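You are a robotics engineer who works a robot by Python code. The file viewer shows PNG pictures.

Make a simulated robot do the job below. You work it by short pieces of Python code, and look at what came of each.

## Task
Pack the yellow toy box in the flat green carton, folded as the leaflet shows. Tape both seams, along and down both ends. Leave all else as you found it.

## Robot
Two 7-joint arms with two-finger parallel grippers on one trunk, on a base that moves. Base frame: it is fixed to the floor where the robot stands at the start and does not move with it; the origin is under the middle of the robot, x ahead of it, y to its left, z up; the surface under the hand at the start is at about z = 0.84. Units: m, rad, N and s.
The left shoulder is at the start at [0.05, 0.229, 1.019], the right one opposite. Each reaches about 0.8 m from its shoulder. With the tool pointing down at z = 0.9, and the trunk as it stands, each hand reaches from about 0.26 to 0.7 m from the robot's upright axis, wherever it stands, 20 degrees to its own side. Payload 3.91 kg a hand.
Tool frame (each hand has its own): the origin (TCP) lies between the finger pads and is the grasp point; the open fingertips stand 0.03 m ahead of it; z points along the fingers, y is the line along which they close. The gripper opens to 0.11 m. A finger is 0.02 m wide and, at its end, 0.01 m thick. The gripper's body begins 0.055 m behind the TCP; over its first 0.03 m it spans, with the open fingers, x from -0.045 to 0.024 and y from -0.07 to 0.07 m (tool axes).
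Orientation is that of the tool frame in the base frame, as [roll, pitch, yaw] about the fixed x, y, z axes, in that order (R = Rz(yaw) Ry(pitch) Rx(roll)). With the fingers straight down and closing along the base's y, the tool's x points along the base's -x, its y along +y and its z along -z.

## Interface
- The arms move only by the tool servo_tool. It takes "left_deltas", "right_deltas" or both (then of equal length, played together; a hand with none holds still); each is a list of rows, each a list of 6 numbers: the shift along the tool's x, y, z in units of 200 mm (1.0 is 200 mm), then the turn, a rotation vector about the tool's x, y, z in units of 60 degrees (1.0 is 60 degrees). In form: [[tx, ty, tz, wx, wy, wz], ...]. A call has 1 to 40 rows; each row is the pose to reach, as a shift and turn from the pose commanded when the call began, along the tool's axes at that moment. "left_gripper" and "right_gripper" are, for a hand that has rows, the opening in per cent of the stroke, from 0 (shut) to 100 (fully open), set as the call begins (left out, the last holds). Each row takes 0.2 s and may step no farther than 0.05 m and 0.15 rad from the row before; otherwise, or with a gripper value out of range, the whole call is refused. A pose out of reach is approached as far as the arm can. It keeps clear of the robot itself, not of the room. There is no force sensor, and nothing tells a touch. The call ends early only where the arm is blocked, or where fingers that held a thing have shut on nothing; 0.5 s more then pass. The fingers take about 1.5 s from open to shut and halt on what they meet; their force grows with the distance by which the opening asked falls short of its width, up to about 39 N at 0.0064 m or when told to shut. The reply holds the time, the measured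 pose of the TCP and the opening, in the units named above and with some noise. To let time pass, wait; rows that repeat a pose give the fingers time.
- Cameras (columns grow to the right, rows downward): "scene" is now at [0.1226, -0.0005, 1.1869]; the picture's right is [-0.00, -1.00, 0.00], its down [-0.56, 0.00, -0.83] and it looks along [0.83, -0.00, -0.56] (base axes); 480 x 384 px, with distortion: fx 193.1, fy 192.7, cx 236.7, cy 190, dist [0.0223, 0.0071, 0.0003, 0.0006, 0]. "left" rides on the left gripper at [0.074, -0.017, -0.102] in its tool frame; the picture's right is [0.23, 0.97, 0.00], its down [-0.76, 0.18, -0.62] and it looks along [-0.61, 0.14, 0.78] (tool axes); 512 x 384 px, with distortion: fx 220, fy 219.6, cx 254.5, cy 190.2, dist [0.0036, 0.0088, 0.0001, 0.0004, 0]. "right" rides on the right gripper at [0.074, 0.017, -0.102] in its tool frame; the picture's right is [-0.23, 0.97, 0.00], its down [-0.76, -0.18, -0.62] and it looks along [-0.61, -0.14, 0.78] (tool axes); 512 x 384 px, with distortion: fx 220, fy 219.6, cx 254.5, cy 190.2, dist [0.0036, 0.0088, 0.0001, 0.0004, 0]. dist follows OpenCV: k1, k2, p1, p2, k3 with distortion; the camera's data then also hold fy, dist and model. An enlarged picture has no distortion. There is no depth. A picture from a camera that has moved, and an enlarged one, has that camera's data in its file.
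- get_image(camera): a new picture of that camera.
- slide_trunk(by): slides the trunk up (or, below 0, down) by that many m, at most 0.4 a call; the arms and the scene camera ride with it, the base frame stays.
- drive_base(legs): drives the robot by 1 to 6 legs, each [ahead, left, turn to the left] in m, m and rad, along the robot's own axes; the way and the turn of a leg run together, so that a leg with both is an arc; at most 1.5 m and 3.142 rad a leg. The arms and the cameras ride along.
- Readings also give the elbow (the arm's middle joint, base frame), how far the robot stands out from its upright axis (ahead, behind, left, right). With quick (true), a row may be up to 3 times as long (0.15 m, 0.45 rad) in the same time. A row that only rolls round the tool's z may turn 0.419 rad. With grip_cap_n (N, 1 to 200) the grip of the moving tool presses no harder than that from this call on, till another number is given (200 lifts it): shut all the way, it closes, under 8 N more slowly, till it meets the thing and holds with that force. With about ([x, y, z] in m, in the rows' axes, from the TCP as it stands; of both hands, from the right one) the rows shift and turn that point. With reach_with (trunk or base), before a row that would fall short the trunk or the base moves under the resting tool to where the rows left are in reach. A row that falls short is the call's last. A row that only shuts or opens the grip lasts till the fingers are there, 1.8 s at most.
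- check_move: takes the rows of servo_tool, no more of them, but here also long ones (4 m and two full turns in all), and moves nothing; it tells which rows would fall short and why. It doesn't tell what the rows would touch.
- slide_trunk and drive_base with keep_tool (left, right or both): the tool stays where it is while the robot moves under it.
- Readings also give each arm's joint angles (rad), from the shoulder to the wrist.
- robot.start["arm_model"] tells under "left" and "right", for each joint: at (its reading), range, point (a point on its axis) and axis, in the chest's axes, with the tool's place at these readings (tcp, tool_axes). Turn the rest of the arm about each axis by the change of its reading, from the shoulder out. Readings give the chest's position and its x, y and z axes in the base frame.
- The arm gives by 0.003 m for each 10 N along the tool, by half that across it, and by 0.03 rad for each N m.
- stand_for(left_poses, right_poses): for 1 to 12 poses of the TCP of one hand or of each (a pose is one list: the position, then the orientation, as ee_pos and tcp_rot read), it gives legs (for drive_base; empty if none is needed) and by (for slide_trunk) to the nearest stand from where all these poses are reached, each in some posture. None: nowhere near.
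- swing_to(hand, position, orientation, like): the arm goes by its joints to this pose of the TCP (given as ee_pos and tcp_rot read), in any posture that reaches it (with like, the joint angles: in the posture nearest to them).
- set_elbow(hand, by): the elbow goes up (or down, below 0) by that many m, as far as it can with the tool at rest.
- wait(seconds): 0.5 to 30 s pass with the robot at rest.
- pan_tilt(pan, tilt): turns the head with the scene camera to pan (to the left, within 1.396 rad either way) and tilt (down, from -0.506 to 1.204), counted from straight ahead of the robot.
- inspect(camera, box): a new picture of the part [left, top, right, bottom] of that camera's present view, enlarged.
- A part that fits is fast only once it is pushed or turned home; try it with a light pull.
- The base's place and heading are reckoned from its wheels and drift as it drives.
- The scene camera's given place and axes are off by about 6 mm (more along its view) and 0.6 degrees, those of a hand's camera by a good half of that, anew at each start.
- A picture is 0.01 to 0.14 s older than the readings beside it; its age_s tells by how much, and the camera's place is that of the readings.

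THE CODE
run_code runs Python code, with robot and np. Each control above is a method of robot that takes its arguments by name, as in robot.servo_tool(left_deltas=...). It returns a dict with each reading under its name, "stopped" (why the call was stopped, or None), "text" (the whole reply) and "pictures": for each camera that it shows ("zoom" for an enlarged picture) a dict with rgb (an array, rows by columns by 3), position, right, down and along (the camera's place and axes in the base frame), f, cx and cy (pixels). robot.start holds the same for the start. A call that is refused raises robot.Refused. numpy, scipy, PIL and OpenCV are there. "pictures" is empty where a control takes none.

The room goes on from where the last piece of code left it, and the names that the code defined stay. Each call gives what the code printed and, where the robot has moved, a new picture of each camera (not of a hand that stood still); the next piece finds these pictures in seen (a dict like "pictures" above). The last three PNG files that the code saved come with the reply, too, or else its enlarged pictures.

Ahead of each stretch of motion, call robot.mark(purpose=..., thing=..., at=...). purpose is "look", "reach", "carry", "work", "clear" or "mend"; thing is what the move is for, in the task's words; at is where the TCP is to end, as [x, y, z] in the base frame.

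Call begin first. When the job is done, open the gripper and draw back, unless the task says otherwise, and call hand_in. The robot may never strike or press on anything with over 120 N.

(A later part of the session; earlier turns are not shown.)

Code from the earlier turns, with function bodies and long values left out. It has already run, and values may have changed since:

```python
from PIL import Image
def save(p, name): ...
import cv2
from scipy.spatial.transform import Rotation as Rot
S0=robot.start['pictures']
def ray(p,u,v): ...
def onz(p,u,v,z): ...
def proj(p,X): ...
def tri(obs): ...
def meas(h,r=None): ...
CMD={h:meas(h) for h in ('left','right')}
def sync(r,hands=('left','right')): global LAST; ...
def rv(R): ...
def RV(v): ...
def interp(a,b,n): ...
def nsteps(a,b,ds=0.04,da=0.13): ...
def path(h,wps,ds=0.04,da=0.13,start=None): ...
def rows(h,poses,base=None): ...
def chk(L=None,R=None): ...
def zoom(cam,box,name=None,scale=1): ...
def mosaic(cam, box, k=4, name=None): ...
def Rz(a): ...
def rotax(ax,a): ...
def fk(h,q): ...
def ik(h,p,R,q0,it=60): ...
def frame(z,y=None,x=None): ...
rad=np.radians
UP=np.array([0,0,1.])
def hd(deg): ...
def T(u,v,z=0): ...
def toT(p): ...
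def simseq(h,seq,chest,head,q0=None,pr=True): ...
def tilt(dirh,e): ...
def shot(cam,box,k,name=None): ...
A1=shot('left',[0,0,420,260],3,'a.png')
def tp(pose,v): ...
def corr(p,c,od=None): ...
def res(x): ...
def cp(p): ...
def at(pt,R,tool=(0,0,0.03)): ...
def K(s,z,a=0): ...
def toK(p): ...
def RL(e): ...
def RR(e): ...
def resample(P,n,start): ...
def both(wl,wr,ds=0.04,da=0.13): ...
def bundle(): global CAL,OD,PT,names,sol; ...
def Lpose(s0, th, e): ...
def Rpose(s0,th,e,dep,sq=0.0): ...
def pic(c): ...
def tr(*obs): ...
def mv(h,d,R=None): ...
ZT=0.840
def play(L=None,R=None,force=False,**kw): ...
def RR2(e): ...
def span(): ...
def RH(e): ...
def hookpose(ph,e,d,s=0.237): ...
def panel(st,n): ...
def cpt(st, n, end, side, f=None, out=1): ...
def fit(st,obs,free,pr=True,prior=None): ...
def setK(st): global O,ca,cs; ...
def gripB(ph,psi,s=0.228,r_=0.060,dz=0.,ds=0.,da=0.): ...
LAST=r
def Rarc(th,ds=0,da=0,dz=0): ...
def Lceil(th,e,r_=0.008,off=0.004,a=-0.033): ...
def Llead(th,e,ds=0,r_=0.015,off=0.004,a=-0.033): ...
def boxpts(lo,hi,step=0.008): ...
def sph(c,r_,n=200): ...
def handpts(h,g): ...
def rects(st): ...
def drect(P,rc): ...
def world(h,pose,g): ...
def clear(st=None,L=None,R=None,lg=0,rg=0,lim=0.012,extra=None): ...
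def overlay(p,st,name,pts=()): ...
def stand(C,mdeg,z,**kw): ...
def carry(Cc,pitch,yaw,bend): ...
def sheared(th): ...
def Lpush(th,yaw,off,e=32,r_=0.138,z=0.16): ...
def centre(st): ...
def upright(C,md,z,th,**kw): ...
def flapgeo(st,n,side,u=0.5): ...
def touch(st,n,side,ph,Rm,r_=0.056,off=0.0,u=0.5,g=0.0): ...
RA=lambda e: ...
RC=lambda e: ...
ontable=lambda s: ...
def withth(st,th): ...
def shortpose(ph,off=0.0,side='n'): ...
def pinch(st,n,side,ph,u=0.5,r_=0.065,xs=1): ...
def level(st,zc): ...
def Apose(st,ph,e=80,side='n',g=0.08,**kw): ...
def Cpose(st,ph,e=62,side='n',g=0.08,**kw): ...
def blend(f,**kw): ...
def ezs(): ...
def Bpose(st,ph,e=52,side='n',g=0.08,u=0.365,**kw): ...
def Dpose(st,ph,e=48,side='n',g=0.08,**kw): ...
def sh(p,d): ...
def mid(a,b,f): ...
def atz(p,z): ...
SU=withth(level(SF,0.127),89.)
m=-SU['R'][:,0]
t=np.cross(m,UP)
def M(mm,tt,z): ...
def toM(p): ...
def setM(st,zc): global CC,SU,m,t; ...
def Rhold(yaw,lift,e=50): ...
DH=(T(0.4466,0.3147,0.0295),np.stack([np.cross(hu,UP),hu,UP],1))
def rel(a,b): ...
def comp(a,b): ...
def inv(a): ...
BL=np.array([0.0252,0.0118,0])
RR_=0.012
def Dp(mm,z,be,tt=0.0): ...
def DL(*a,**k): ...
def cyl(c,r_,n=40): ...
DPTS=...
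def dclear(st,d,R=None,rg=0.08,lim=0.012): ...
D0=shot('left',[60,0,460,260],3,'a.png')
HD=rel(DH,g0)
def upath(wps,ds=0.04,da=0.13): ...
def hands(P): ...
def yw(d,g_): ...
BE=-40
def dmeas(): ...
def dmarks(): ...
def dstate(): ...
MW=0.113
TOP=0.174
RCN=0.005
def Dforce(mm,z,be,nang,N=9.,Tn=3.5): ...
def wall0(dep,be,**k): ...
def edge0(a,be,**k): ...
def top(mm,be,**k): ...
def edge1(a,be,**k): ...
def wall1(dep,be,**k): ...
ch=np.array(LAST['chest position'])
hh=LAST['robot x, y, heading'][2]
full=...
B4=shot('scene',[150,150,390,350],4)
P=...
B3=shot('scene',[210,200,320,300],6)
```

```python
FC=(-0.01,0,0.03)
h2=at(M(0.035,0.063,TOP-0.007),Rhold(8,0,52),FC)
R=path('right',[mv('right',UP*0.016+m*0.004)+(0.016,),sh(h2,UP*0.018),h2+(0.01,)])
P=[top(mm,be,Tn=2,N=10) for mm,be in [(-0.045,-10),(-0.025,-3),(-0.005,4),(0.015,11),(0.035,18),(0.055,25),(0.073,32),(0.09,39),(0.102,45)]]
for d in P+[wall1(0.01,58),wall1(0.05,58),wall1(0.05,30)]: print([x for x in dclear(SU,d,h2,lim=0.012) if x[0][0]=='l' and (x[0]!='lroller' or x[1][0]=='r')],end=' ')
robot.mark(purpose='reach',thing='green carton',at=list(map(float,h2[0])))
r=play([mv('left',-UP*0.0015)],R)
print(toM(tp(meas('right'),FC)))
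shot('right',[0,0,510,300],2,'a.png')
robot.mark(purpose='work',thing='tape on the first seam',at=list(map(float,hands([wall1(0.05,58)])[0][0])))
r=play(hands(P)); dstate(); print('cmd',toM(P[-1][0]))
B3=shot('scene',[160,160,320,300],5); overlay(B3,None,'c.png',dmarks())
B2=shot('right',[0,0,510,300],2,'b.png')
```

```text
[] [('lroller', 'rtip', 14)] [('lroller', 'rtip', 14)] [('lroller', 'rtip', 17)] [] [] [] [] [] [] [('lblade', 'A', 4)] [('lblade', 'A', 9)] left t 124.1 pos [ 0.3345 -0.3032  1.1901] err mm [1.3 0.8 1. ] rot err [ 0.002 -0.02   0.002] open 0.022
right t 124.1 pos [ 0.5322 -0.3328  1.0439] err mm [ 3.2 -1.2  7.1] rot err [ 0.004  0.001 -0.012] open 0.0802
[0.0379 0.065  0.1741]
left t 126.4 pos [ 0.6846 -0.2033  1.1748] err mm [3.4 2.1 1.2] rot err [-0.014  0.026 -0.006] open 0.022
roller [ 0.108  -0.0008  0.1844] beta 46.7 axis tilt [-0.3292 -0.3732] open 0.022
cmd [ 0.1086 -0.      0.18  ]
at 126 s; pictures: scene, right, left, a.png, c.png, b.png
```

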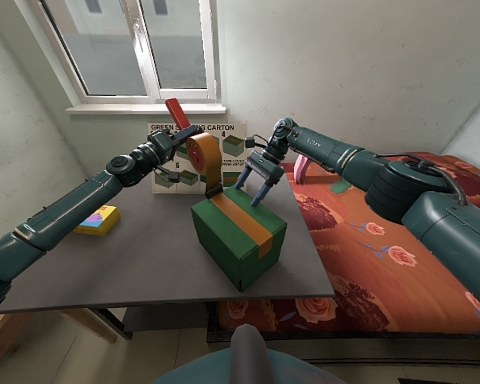

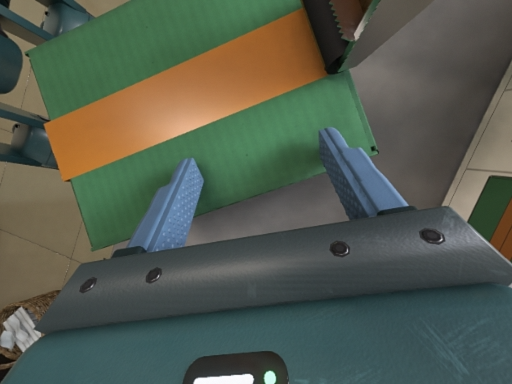

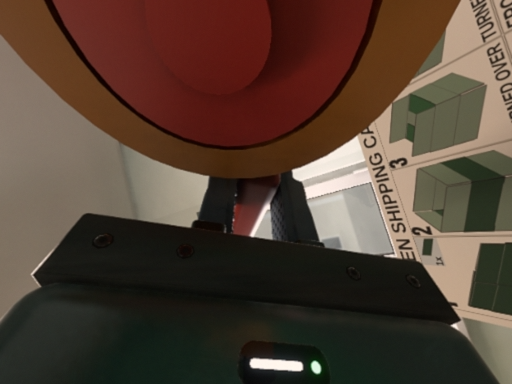

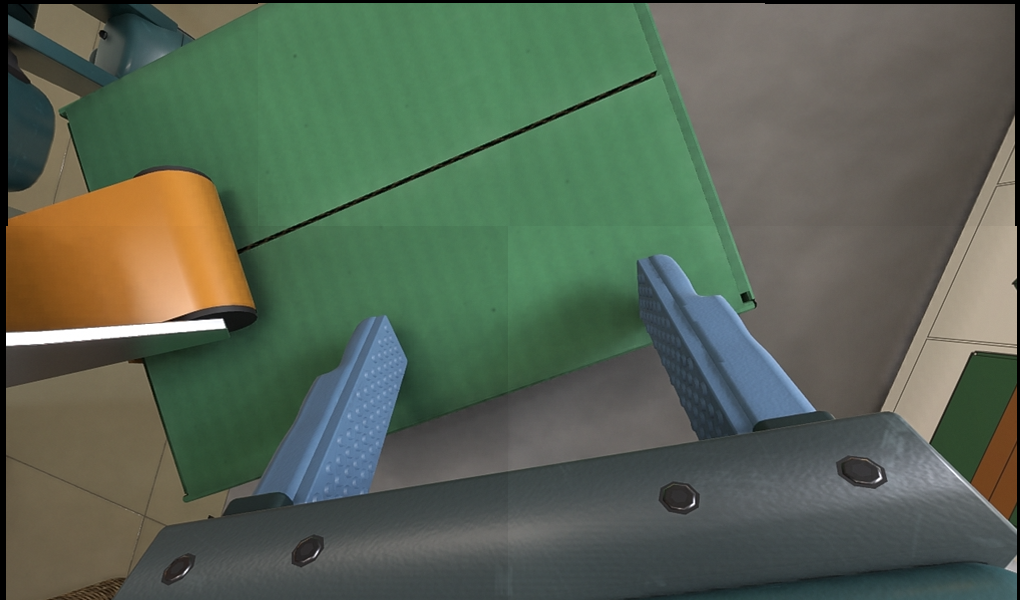

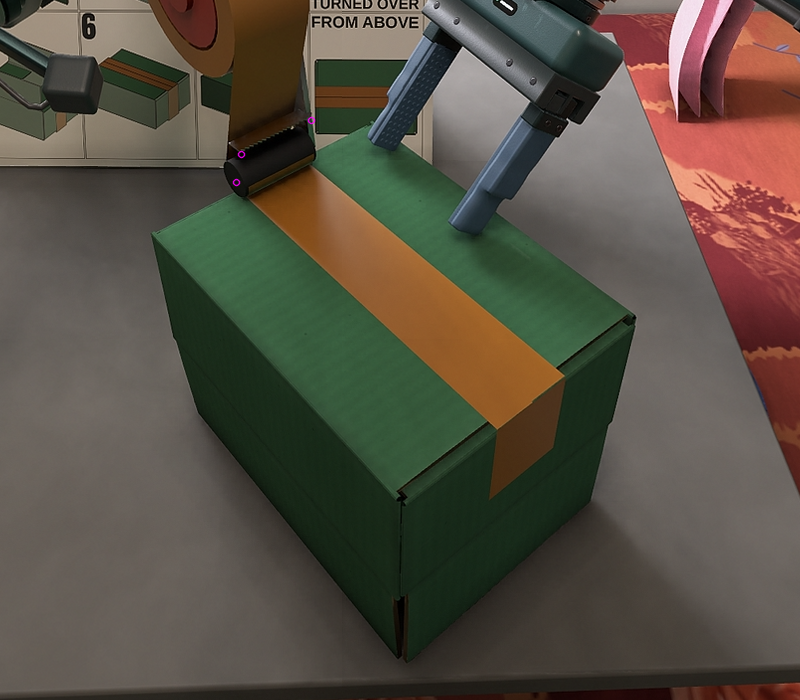

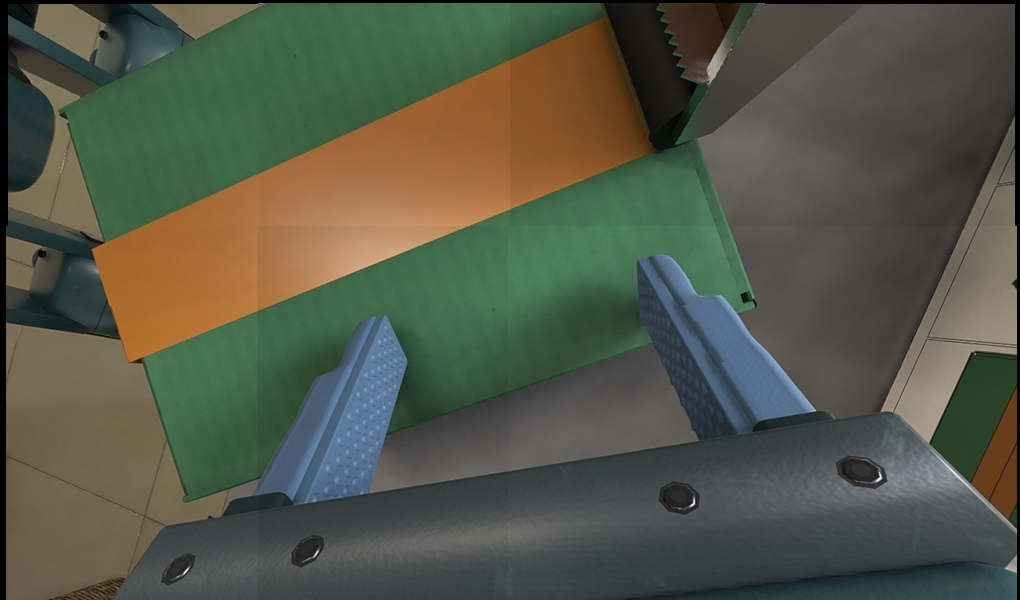

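```python
def Dblade(out,dep,be):
    d=Dp(0,0,be); b=toM(tp(d,BL)); return Dp(MW+out-b[0],TOP-dep-b[2],be)
kw=dict(N=10,Tn=1.0)
P=[edge1(15,49,**kw),edge1(35,53,**kw),edge1(55,57,**kw),edge1(75,60,**kw),wall1(0.008,62,**kw),wall1(0.019,62,**kw),wall1(0.03,62,**kw),wall1(0.04,62,**kw)]
P=[sh(p_,-m*0.0015) for p_ in P]
r=play(hands(P)); dstate(); print('cmd',toM(P[-1][0]))
shot('right',[200,0,460,200],4,'a.png')
P2=[Dp(MW+RR_+0.004,TOP-0.043,58),Dp(MW+RR_+0.005,TOP-0.054,51),Dblade(0.007,0.039,44),Dblade(0.003,0.044,37),Dblade(-0.002,0.044,30),Dblade(-0.004,0.043,23)]
for d in P2: print(toM(d[0]),[x for x in dclear(SU,d,h2,lim=0.012) if x[0][0]=='l'])
```

```text
left t 128.4 pos [ 0.7347 -0.1887  1.091 ] err mm [ 5.5  3.1 -3.2] rot err [ 0.009 -0.023  0.003] open 0.022
roller [ 0.1273 -0.0014  0.1314] beta 60.6 axis tilt [0.1769 0.15  ] open 0.022
cmd [ 0.1182 -0.      0.1383]
[ 0.129 -0.     0.131] [('lroller', 'A', 4)]
[0.13 0.   0.12] [('lroller', 'A', 5), ('lblade', 'A', 10)]
[0.1299 0.     0.109 ] [('lroller', 'A', 5), ('lblade', 'A', 6)]
[ 0.129  -0.      0.1054] [('lcam', 'D', 10), ('lcam', 'Dn', 12), ('lroller', 'A', 4), ('lroll', 'A', 10), ('lroll', 'An', 10), ('lroll', 'Bn', 9), ('lroll', 'Dn', 10), ('lblade', 'A', 2)]
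[0.1269 0.     0.1072] [('lcam', 'A', 8), ('lcam', 'An', 10), ('lcam', 'D', 5), ('lcam', 'Dn', 7), ('lroller', 'A', 1), ('lroll', 'A', 6), ('lroll', 'An', 6), ('lroll', 'Bn', 4), ('lroll', 'Dn', 4), ('lblade', 'A', -2)]
[ 0.1276 -0.      0.1103] [('lcam', 'A', 9), ('lcam', 'An', 10), ('lcam', 'D', 5), ('lcam', 'Dn', 5), ('lroller', 'A', 2), ('lroll', 'A', 7), ('lroll', 'An', 6), ('lroll', 'Bn', 3), ('lroll', 'Dn', 4), ('lblade', 'A', 0)]
at 128 s; pictures: scene, left, a.png
```

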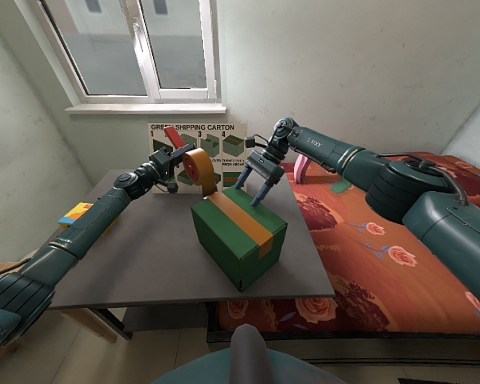

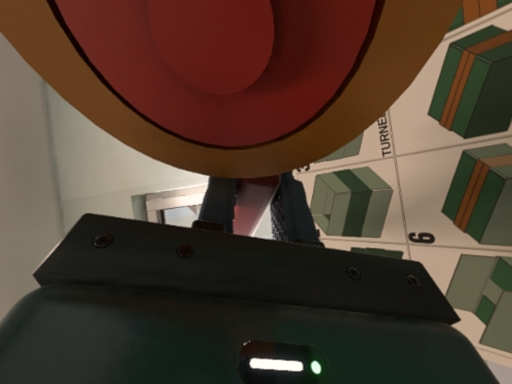

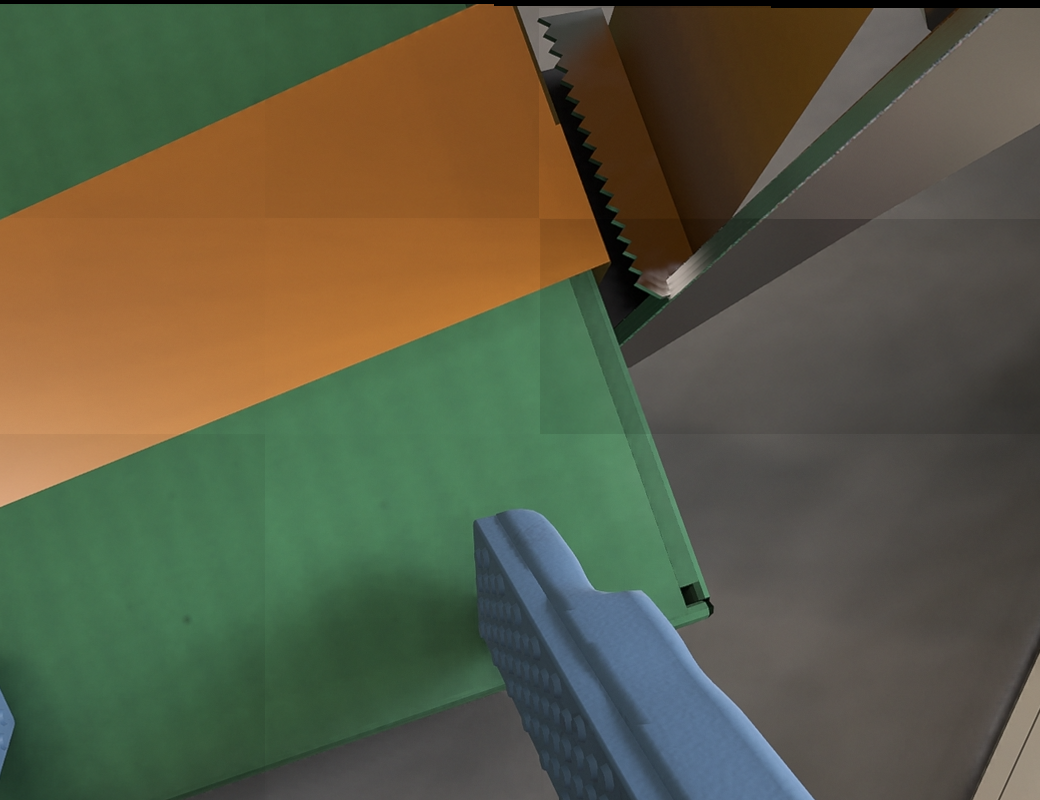

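```python
def bstate(): print('blade out, depth',np.round((np.array([toM(tp(dmeas(),BL))[0]-MW,TOP-toM(tp(dmeas(),BL))[2]]))*1000,1))
robot.mark(purpose='work',thing='cutting the tape',at=list(map(float,hands(P2)[-1][0])))
r=play(hands(P2[:5])); dstate(); bstate()
shot('right',[200,0,460,200],4,'a.png')
B3=shot('scene',[160,140,280,240],6); overlay(B3,None,'c.png',dmarks())
```

```text
left t 129.7 pos [ 0.6625 -0.2092  1.1282] err mm [5.4 3.  5.3] rot err [ 0.007 -0.032  0.012] open 0.022
roller [ 0.1387 -0.0004  0.1106] beta 28.1 axis tilt [ 0.6602 -0.1242] open 0.022
blade out, depth [ 9.1 41.1]
at 130 s; pictures: scene, left, a.png, c.png
```

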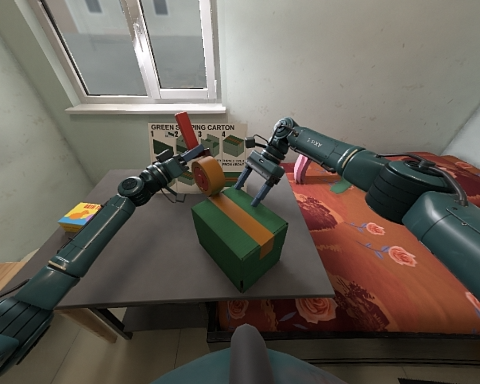

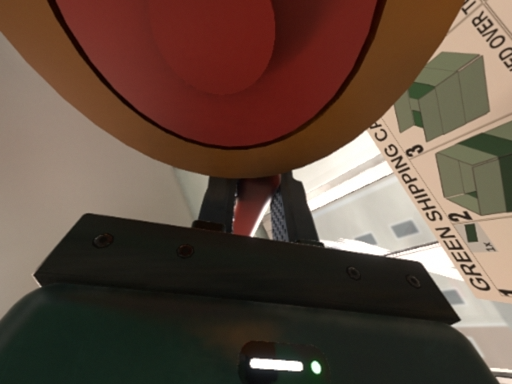

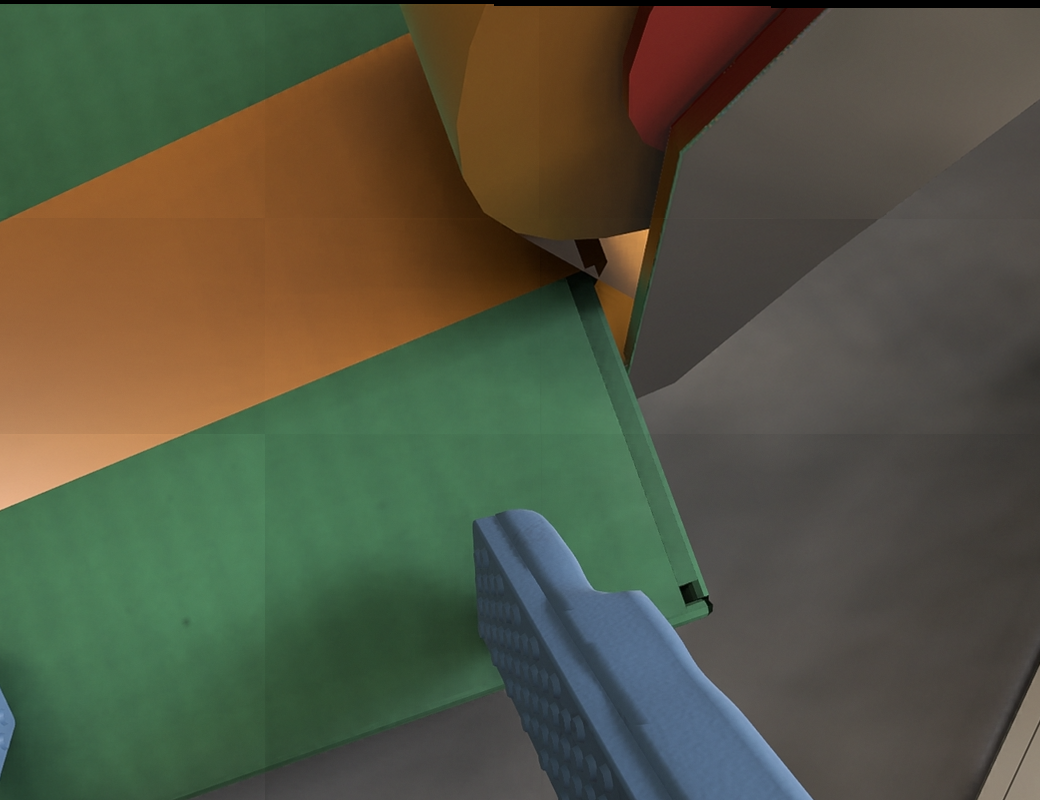

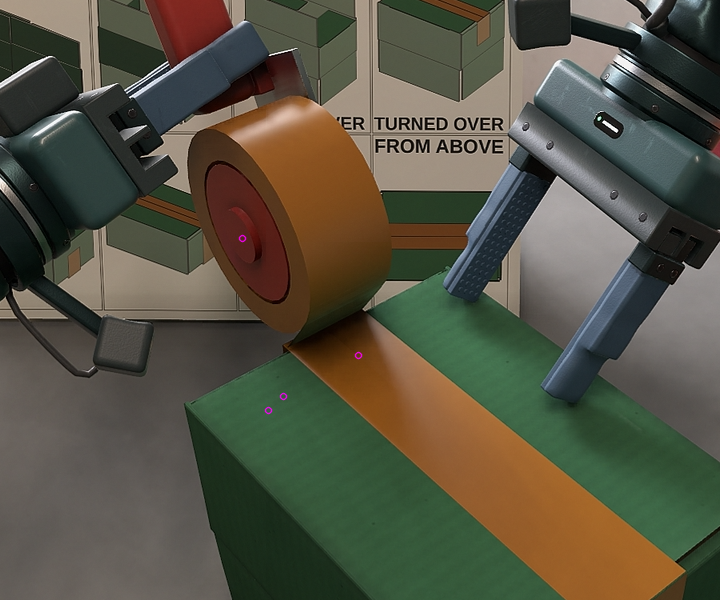

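```python
B2=shot('right',[200,0,460,200],4); d=dmeas()
def onplane(p,u,v,X0,n):
    o,dr=ray(cp(p),u,v); return o+dr*((X0-o)@n)/(dr@n)
for uv in [(630,366),(656,260),(682,152),(828,10),(677,382),(638,398),(1038,102)]:
    X=onplane(B2,*uv,tp(d,[0,0,-0.0295]),d[1][:,2]); print(uv,toM(X),(d[1].T@(X-d[0]))[:2])
for uv in [(597,285),(628,368),(706,585)]: print('carton edge',toM(onz(cp(B2),*uv,ZT+0.171)))
for p_,uv in [(A1,(978,303)),(A1,(930,330)),(A1,(984,366)),(A1,(948,425))]: print(rel(DH,(onz(cp(p_),*uv,ZT+0.003),DH[1]))[0])
print(LAST['text'])
zoom('right',[310,30,395,94],'a.png',2)
zoom('scene',[170,160,250,224],'b.png',2);
```

```text
(630, 366) [0.1279 0.0291 0.1381] [0.0228 0.019 ]
(656, 260) [0.1163 0.0292 0.1859] [0.0555 0.0556]
(682, 152) [0.1094 0.0292 0.2144] [0.0752 0.0775]
(828, 10) [0.1177 0.0291 0.23  ] [0.0752 0.0952]
(677, 382) [0.1472 0.029  0.1116] [-0.0067  0.0046]
(638, 398) [0.1386 0.0291 0.1109] [0.0006 0.    ]
(1038, 102) [0.1694 0.0286 0.1861] [0.0089 0.0809]
carton edge [0.1137 0.0238 0.171 ]
carton edge [0.1139 0.0385 0.171 ]
carton edge [0.1139 0.0766 0.171 ]
[ 0.0217  0.0168 -0.0265]
[ 0.0384  0.0347 -0.0265]
[ 0.0045  0.044  -0.0265]
[ 0.0078  0.0787 -0.0265]
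time: 129.7
left_ee_pos: [0.6625, -0.2092, 1.1282]
left_tcp_rot: [-1.163, 1.034, -2.39]
left_opening: 0.022
left_joint angles: [0.63, 0.487, -0.517, 1.464, 2.171, -0.347, -0.895]
left_elbow: [0.3814, 0.1691, 1.0294]
right_ee_pos: [0.5322, -0.3336, 1.0426]
right_tcp_rot: [-3.135, -0.669, 1.699]
right_opening: 0.08
right_joint angles: [1.435, 0.162, -1.424, 0.66, -1.084, 1.585, -1.63]
right_elbow: [0.2448, -0.4551, 1.2034]
left joints allow a turn about the tool's z of: [2.269, -4.363]
trunk travel left (down, up): [-0.463, 0.04]
robot x, y, heading: [0.0292, -0.0666, -0.415]
stands out: [0.682, 0.295, 0.437, 0.324]
chest position: [0.0253, -0.0715, 1.2454]
chest axes: [[0.9146, -0.4044, 0.0011], [0.4044, 0.9146, -0.0005], [-0.0009, 0.0009, 1.0]]
head pan, tilt: [-0.002, 0.681]
at 130 s; pictures: a.png, b.png
```

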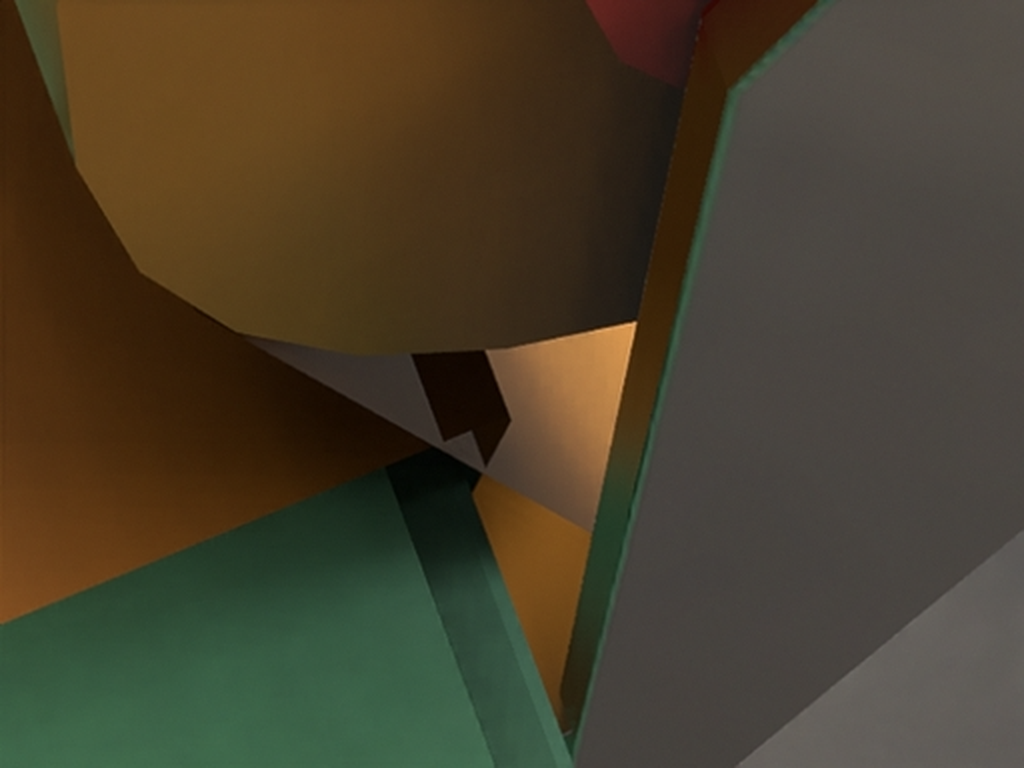

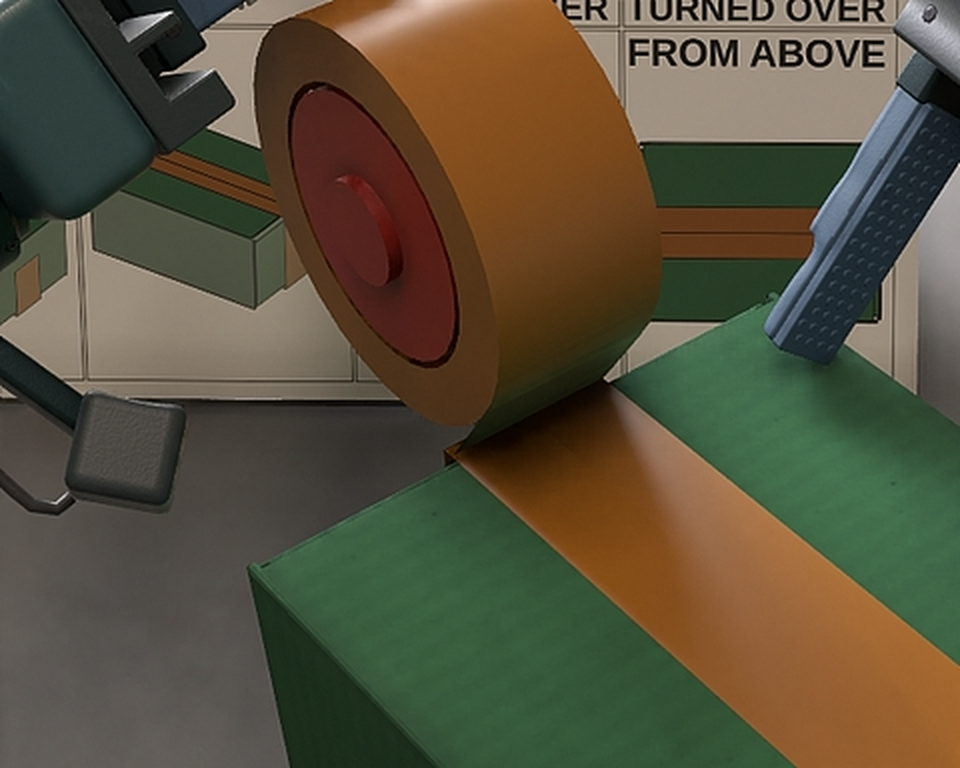

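```python
def campose(p): return (np.array(p['position']),Rot.from_matrix(np.stack([p['right'],p['down'],p['along']],1)).as_matrix())
CAMREL={h:rel(campose(S0[h]),meas(h,robot.start)) for h in ('left','right')}
def now(h): return comp(campose(pic(h)),CAMREL[h])
def refresh():
    global LAST
    LAST=dict(LAST)
    for h in ('left','right'):
        p_=now(h); LAST[h+'_ee_pos']=p_[0]; LAST[h+'_tcp_rot']=Rot.from_matrix(p_[1]).as_euler('xyz')
        print(h,'err mm',np.round((p_[0]-CMD[h][0])*1000,1),np.round(rv(p_[1]@CMD[h][1].T),3))
refresh(); dstate(); bstate()
D1=shot('left',[60,0,460,260],3,'b.png')
```

```text
left err mm [6.  3.5 3.2] [ 0.005 -0.03   0.011]
right err mm [ 2.1 -1.6  6.3] [ 0.006  0.002 -0.007]
roller [ 0.139  -0.0004  0.1086] beta 28.3 axis tilt [ 0.6296 -0.2227] open 0.022
blade out, depth [ 9.4 43.1]
at 130 s; pictures: b.png
```

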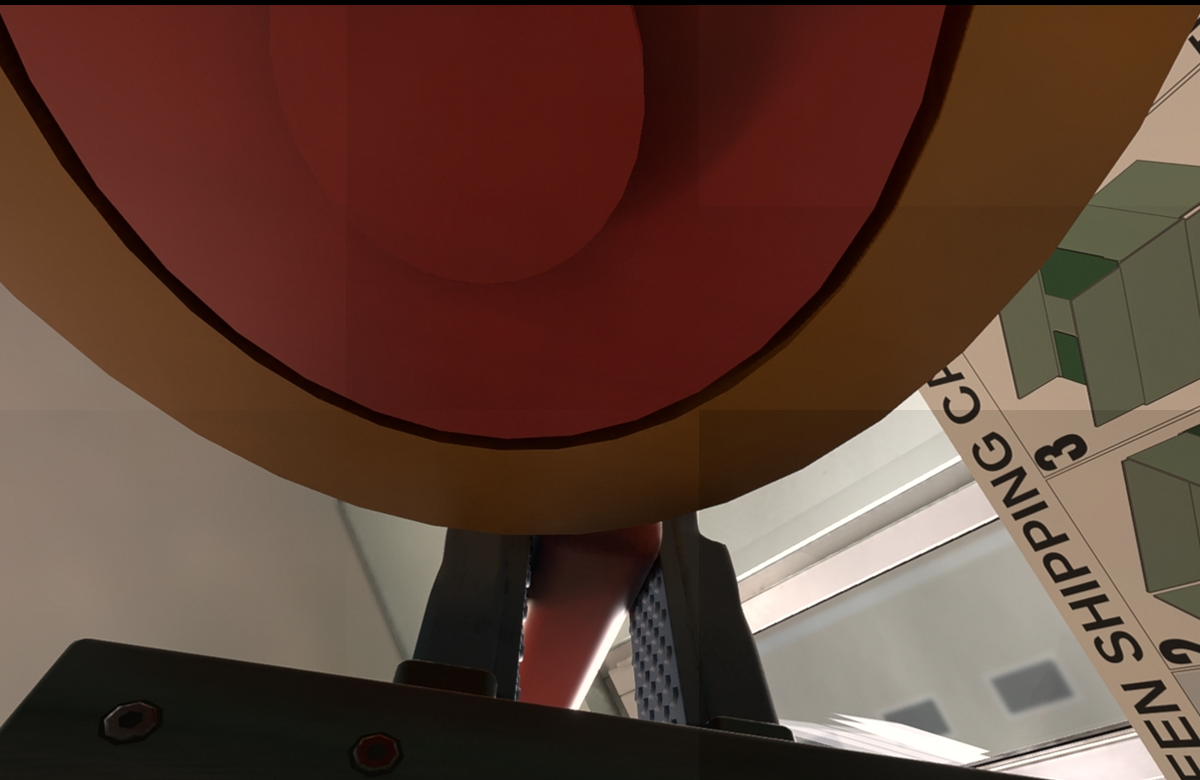

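```python
P=[Dp(0.136,0.112,33),Dp(0.141,0.122,38),Dp(0.143,0.134,42)]
robot.mark(purpose='clear',thing='tape dispenser',at=list(map(float,hands(P)[-1][0])))
r=play(hands(P)); refresh(); dstate(); bstate()
shot('right',[260,0,430,130],6,'a.png')
B3=shot('scene',[160,150,260,230],6); overlay(B3,None,'c.png',dmarks())
```

```text
left t 131.8 pos [ 0.7091 -0.1975  1.1286] err mm [ 2.7  0.8 -4.3] rot err [-0.002  0.003  0.002] open 0.022
left err mm [ 3.9  1.4 -3.5] [-0.003  0.004  0.002]
right err mm [ 0.8 -1.9  6.3] [ 0.007  0.003 -0.008]
roller [0.1464 0.0002 0.131 ] beta 42.3 axis tilt [ 0.0946 -0.1089] open 0.022
blade out, depth [22.7 17.3]
at 132 s; pictures: scene, left, a.png, c.png
```

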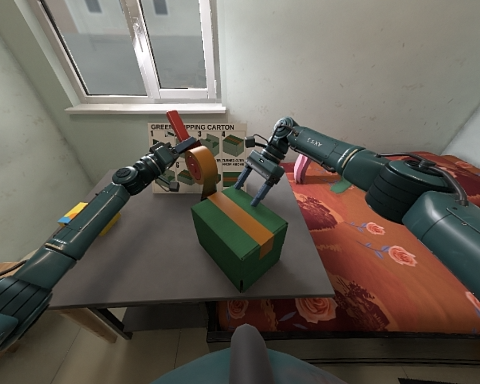

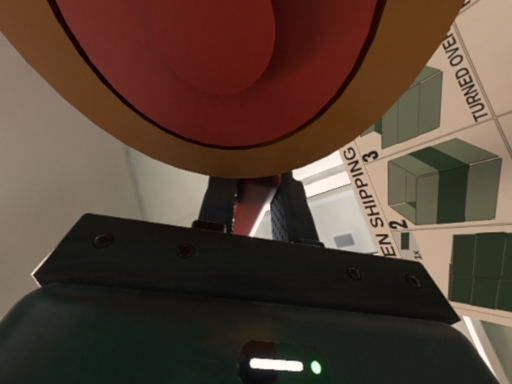

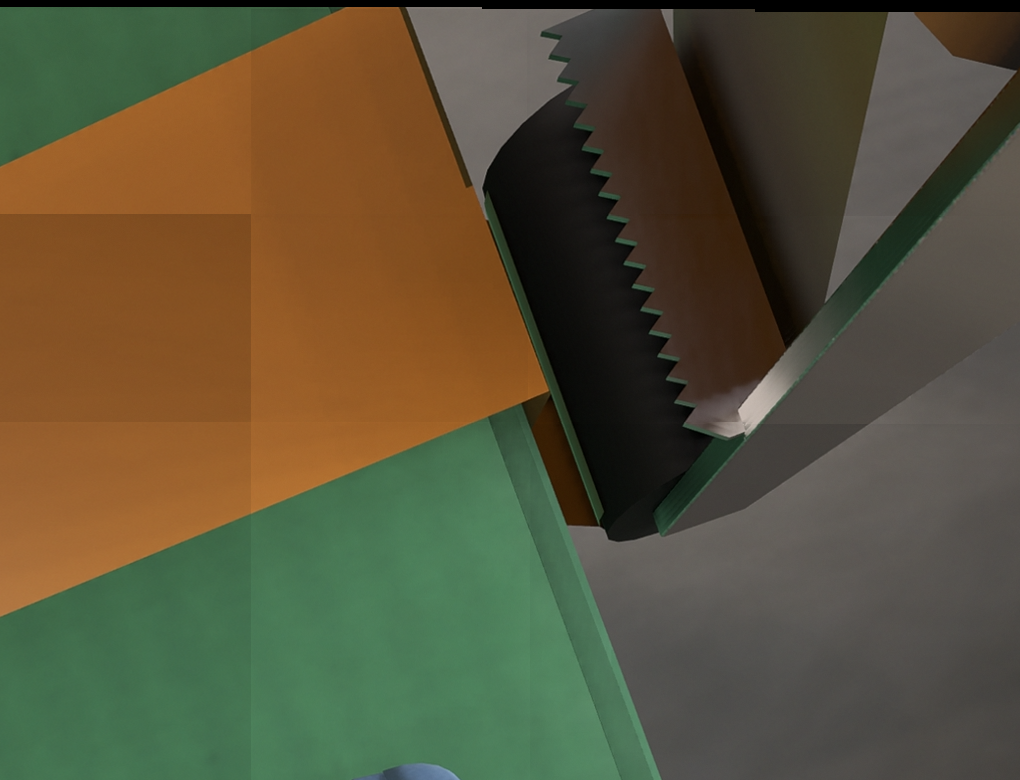

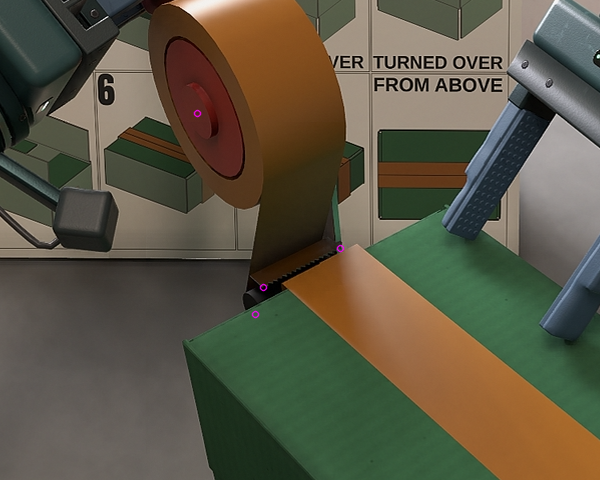

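```python
D2=shot('left',[60,0,460,260],3)
def ringedges(p):
    out=[]
    for y in (20,120):
        row=p['rgb'][y].astype(float).sum(1)
        out+= [int(np.argmin(cv2.blur(row[None,900:1010],(15,1))[0]))+900]
    col=p['rgb'][:,520].astype(float).sum(1); out.append(int(np.argmin(cv2.blur(col[None,420:470],(7,1))[0]))+420)
    return out
print(ringedges(D0),ringedges(D1),ringedges(D2))
Image.fromarray(np.vstack([p['rgb'][0:200,560:1100] for p in (D0,D1,D2)])).save('a.png')
print(LAST['left_joint angles'])
```

```text
[949, 920, 443] [950, 921, 442] [950, 921, 442]
[0.75, 0.51, -0.569, 1.295, 2.29, -0.384, -0.721]
at 132 s; pictures: a.png
```

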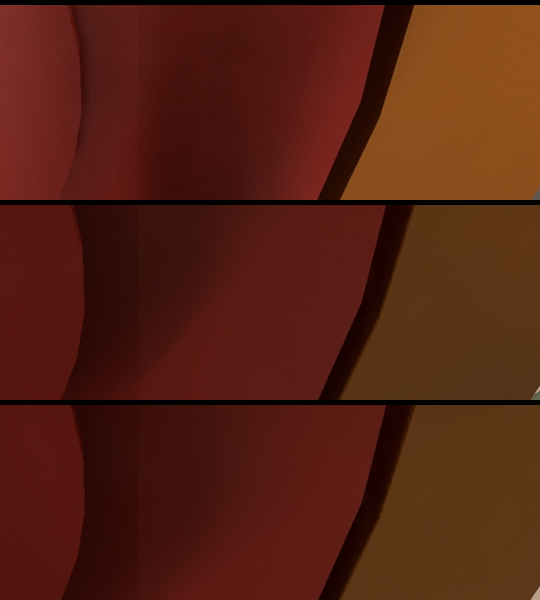

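```python
BIAS=-m*0.0035+UP*0.003
def berr():
    return float(rv(now('left')[1]@CMD['left'][1].T)@(-t))
P=[sh(Dp(0.142,0.116,40),BIAS),sh(Dblade(0.011,0.047,37),BIAS)]
robot.mark(purpose='work',thing='cutting the tape',at=list(map(float,hands([Dblade(0.0,0.047,36)])[0][0])))
r=play(hands(P),verbose=False); refresh(); dstate(); bstate()
for out in (0.006,0.002,-0.002):
    if berr()<-0.02: break
    r=play(hands([sh(Dblade(out,0.047,36),BIAS)]),verbose=False); refresh(); dstate(); bstate()
shot('right',[260,0,430,130],6,'a.png')
B3=shot('scene',[160,150,260,230],6); overlay(B3,None,'c.png',dmarks())
```

```text
left err mm [ 3.1 -0.5 -2.7] [-0.003  0.004  0.002]
right err mm [ 0.8 -1.9  6.3] [ 0.007  0.002 -0.008]
roller [0.1355 0.0019 0.1032] beta 37.3 axis tilt [ 0.1251 -0.1229] open 0.022
blade out, depth [ 9.6 46.2]
left err mm [ 4.2  0.7 -2.5] [-0.006 -0.003  0.006]
right err mm [ 0.8 -1.9  6.3] [ 0.007  0.003 -0.008]
roller [0.1334 0.0022 0.1031] beta 35.9 axis tilt [ 0.359  -0.4105] open 0.022
blade out, depth [ 6.9 46.5]
left err mm [ 5.9  2.2 -0. ] [-0.002 -0.019  0.012]
right err mm [ 0.8 -1.9  6.3] [ 0.007  0.003 -0.008]
roller [0.1344 0.0016 0.1043] beta 35.0 axis tilt [ 0.672  -0.4218] open 0.022
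blade out, depth [ 7.5 45.6]
left err mm [ 6.2  2.5 -0.2] [ 0.001 -0.029  0.018]
right err mm [ 0.4 -1.8  6.3] [ 0.007  0.004 -0.005]
roller [0.1325 0.0018 0.1033] beta 34.4 axis tilt [ 1.0433 -0.3847] open 0.022
blade out, depth [ 5.4 46.7]
at 135 s; pictures: scene, left, a.png, c.png
```

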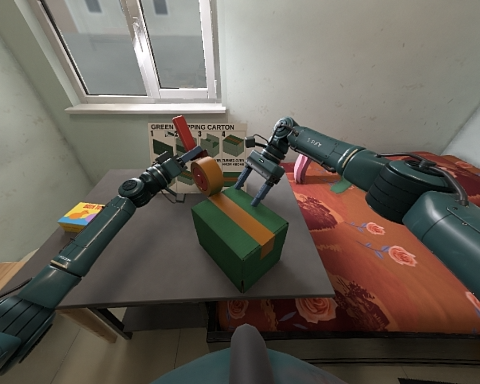

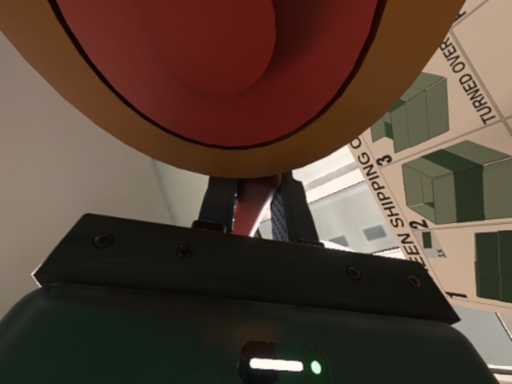

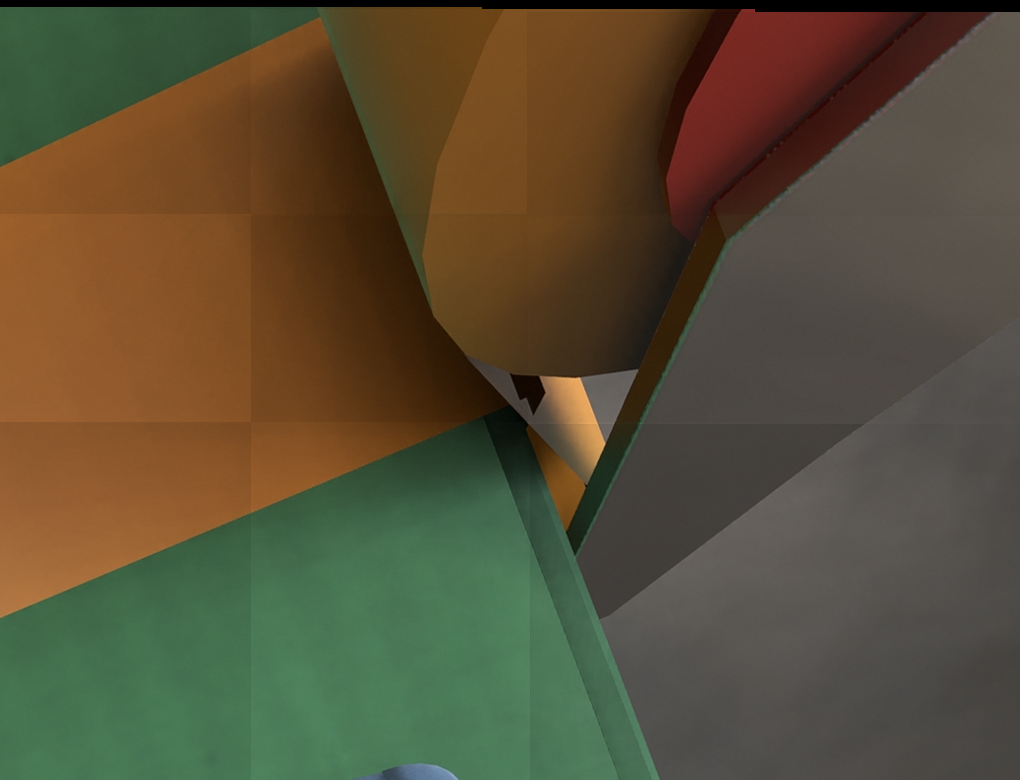

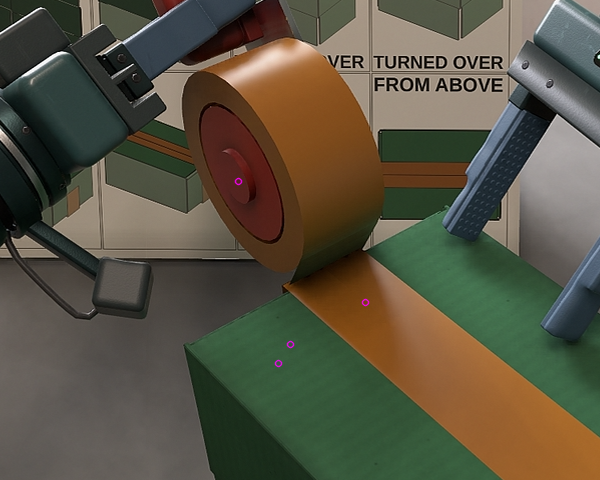

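```python
refresh(); dstate(); bstate()
q1=shot('right',[260,0,430,130],6,'a1.png')
q2=shot('scene',[150,130,350,315],4,'a2.png')
p=pic('left'); Image.fromarray(p['rgb']).resize((1024,768),Image.LANCZOS).save('a3.png')
print({k:(v.min(0).round(3),v.max(0).round(3)) for k,v in DPTS.items()})
```

```text
left err mm [ 6.2  2.5 -0.2] [ 0.001 -0.029  0.018]
right err mm [ 0.4 -1.8  6.3] [ 0.007  0.004 -0.005]
roller [0.1325 0.0018 0.1033] beta 34.4 axis tilt [ 1.0433 -0.3847] open 0.022
blade out, depth [ 5.4 46.7]
{'roller': (array([-0.012, -0.012, -0.027]), array([0.012, 0.012, 0.027])), 'roll': (array([ 0.006,  0.051, -0.027]), array([0.114, 0.159, 0.027])), 'blade': (array([ 0.025,  0.012, -0.027]), array([0.025, 0.012, 0.027])), 'handle': (array([ 0.024,  0.163, -0.017]), array([0.045, 0.291, 0.017]))}
at 135 s; pictures: a1.png, a2.png, a3.png
```

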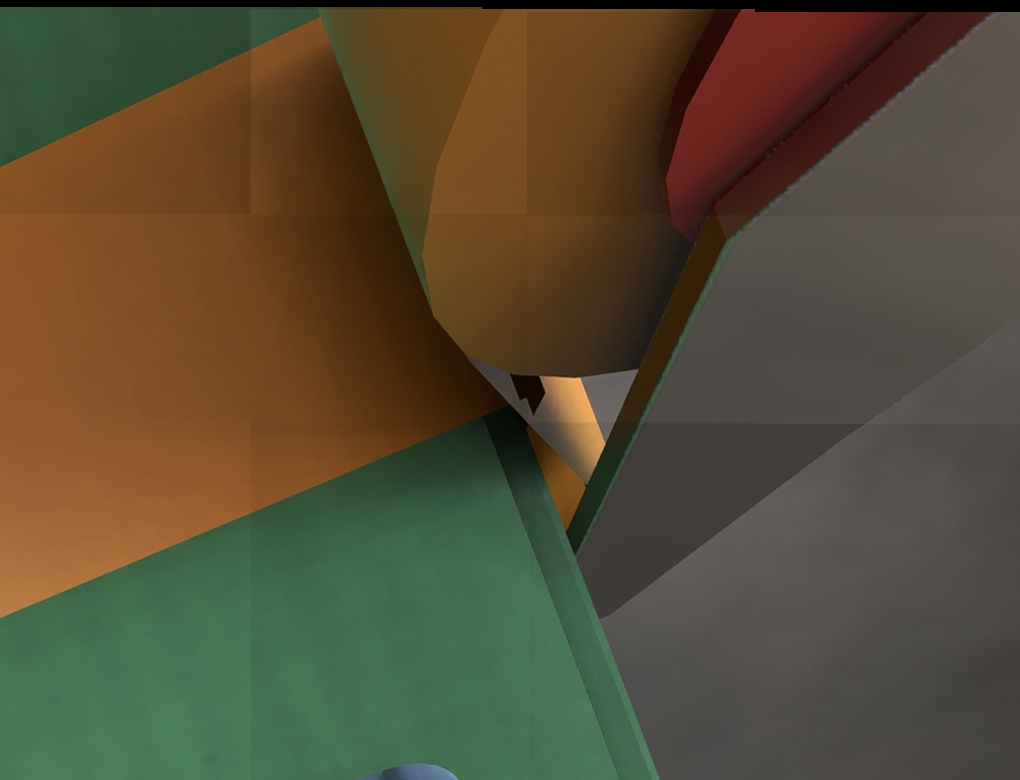

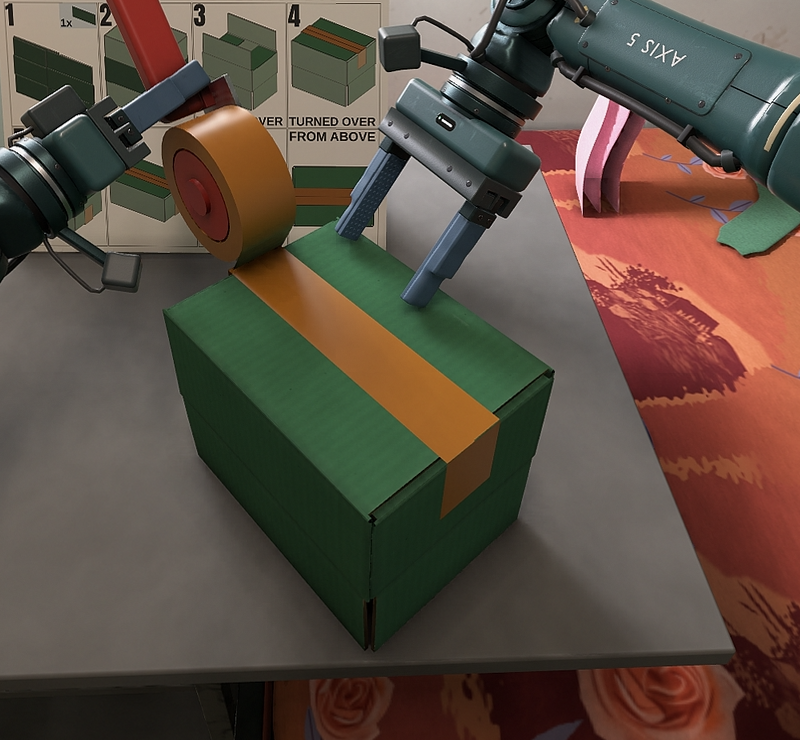

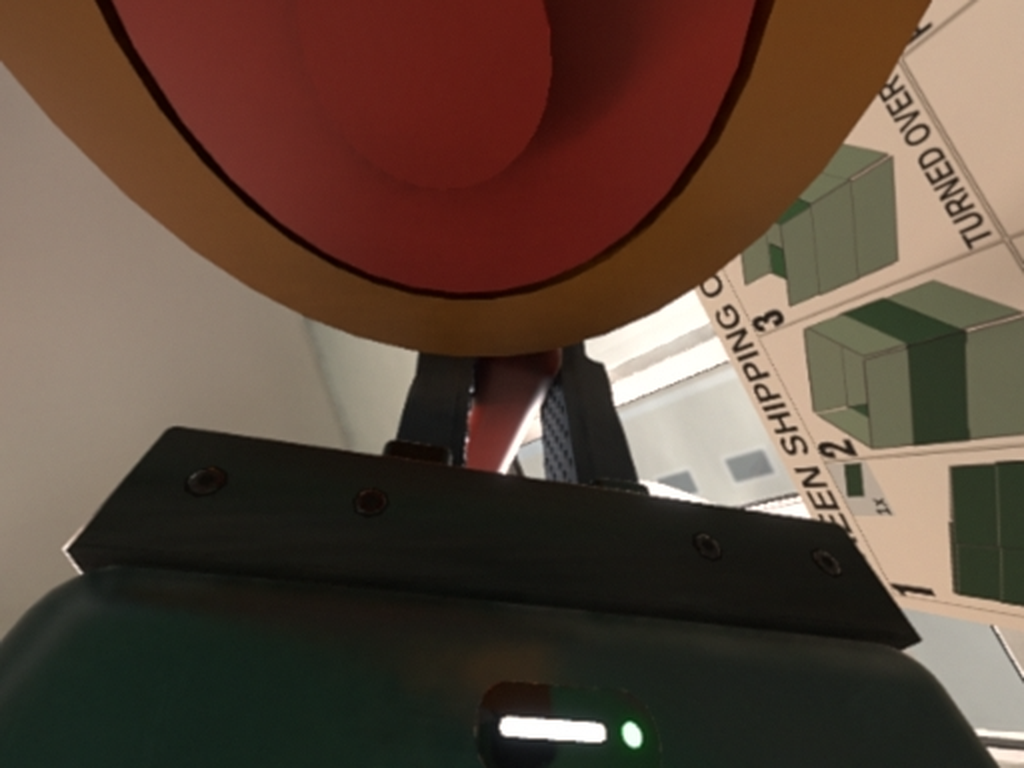

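```python
d=dmeas(); c=cp(q1)
def toD(p,d=d): return d[1].T@(p-d[0])
for nm,uv,zz in [('plate outer corner',(727,240),-0.0295),('plate outer low',(577,556),-0.0295),('plate inner corner',(710,207),-0.0265),('plate inner low',(567,530),-0.0265),('plate outer top',(1015,28),-0.0295),
                 ('shade line a',(610,615),-0.0295),('shade line b',(1015,322),-0.0295),('blade end',(588,485),-0.0255),
                 ('roll',(434,316),-0.024),('roll',(465,355),-0.024),('roll',(515,375),-0.024),('roll',(577,377),-0.024),('roll',(423,255),-0.024),('roll',(437,165),-0.024),('roll',(503,10),-0.024)]:
    P=onplane(c,uv[0],uv[1],tp(d,[0,0,zz]),d[1][:,2])
    print(nm,toD(P).round(4),(toM(P)-[MW,0,TOP]).round(4), np.hypot(*(toD(P)[:2]-[0.06,0.105])).round(4))
for uv in [(510,407),(485,416),(577,556),(658,778),(620,778)]:
    print(uv,(toM(onz(c,uv[0],uv[1],ZT+TOP))-[MW,0,TOP]).round(4))
import os; print(sorted(os.listdir('.')))
```

```text
plate outer corner [ 0.0817  0.0762 -0.0295] [-0.0043  0.0311  0.0385] 0.036
plate outer low [ 0.0361  0.0268 -0.0295] [ 0.0054  0.0313 -0.028 ] 0.0818
plate inner corner [ 0.0816  0.0759 -0.0265] [-0.0044  0.0281  0.0382] 0.0362
plate inner low [ 0.0377  0.0278 -0.0265] [ 0.0046  0.0283 -0.0263] 0.0803
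plate outer top [ 0.0773  0.0939 -0.0295] [0.0093 0.0307 0.0507] 0.0206
shade line a [ 0.0009  0.0054 -0.0295] [ 0.0224  0.0313 -0.0656] 0.1158
shade line b [ 0.0145  0.0662 -0.0295] [ 0.0455  0.0305 -0.0076] 0.0598
blade end [ 0.0436  0.036  -0.0255] [ 0.0043  0.0273 -0.0162] 0.0709
roll [ 0.096   0.0618 -0.024 ] [-0.0244  0.0259  0.0347] 0.0562
roll [ 0.087  0.057 -0.024] [-0.0197  0.0259  0.0257] 0.0551
roll [ 0.0769  0.054  -0.024 ] [-0.013   0.0259  0.0174] 0.0537
roll [ 0.0669  0.0532 -0.024 ] [-0.0052  0.0258  0.0112] 0.0522
roll [ 0.1038  0.0681 -0.024 ] [-0.0273  0.0259  0.0443] 0.0573
roll [ 0.1104  0.0758 -0.024 ] [-0.0284  0.0259  0.0544] 0.0583
roll [ 0.1159  0.0863 -0.024 ] [-0.027   0.0258  0.0661] 0.059
(510, 407) [-0.0042  0.0212  0.    ]
(485, 416) [-0.0069  0.0211  0.    ]
(577, 556) [-0.0028  0.039   0.    ]
(658, 778) [-0.0027  0.0646  0.    ]
(620, 778) [-0.0062  0.0632  0.    ]
['.link', '.mark', '.new', '.shown', 'a.png', 'a1.png', 'a2.png', 'a3.png', 'b.png', 'c.png', 'now.json', 'pics', 'printed.txt']
at 135 s; pictures: none, as the robot has not moved
```

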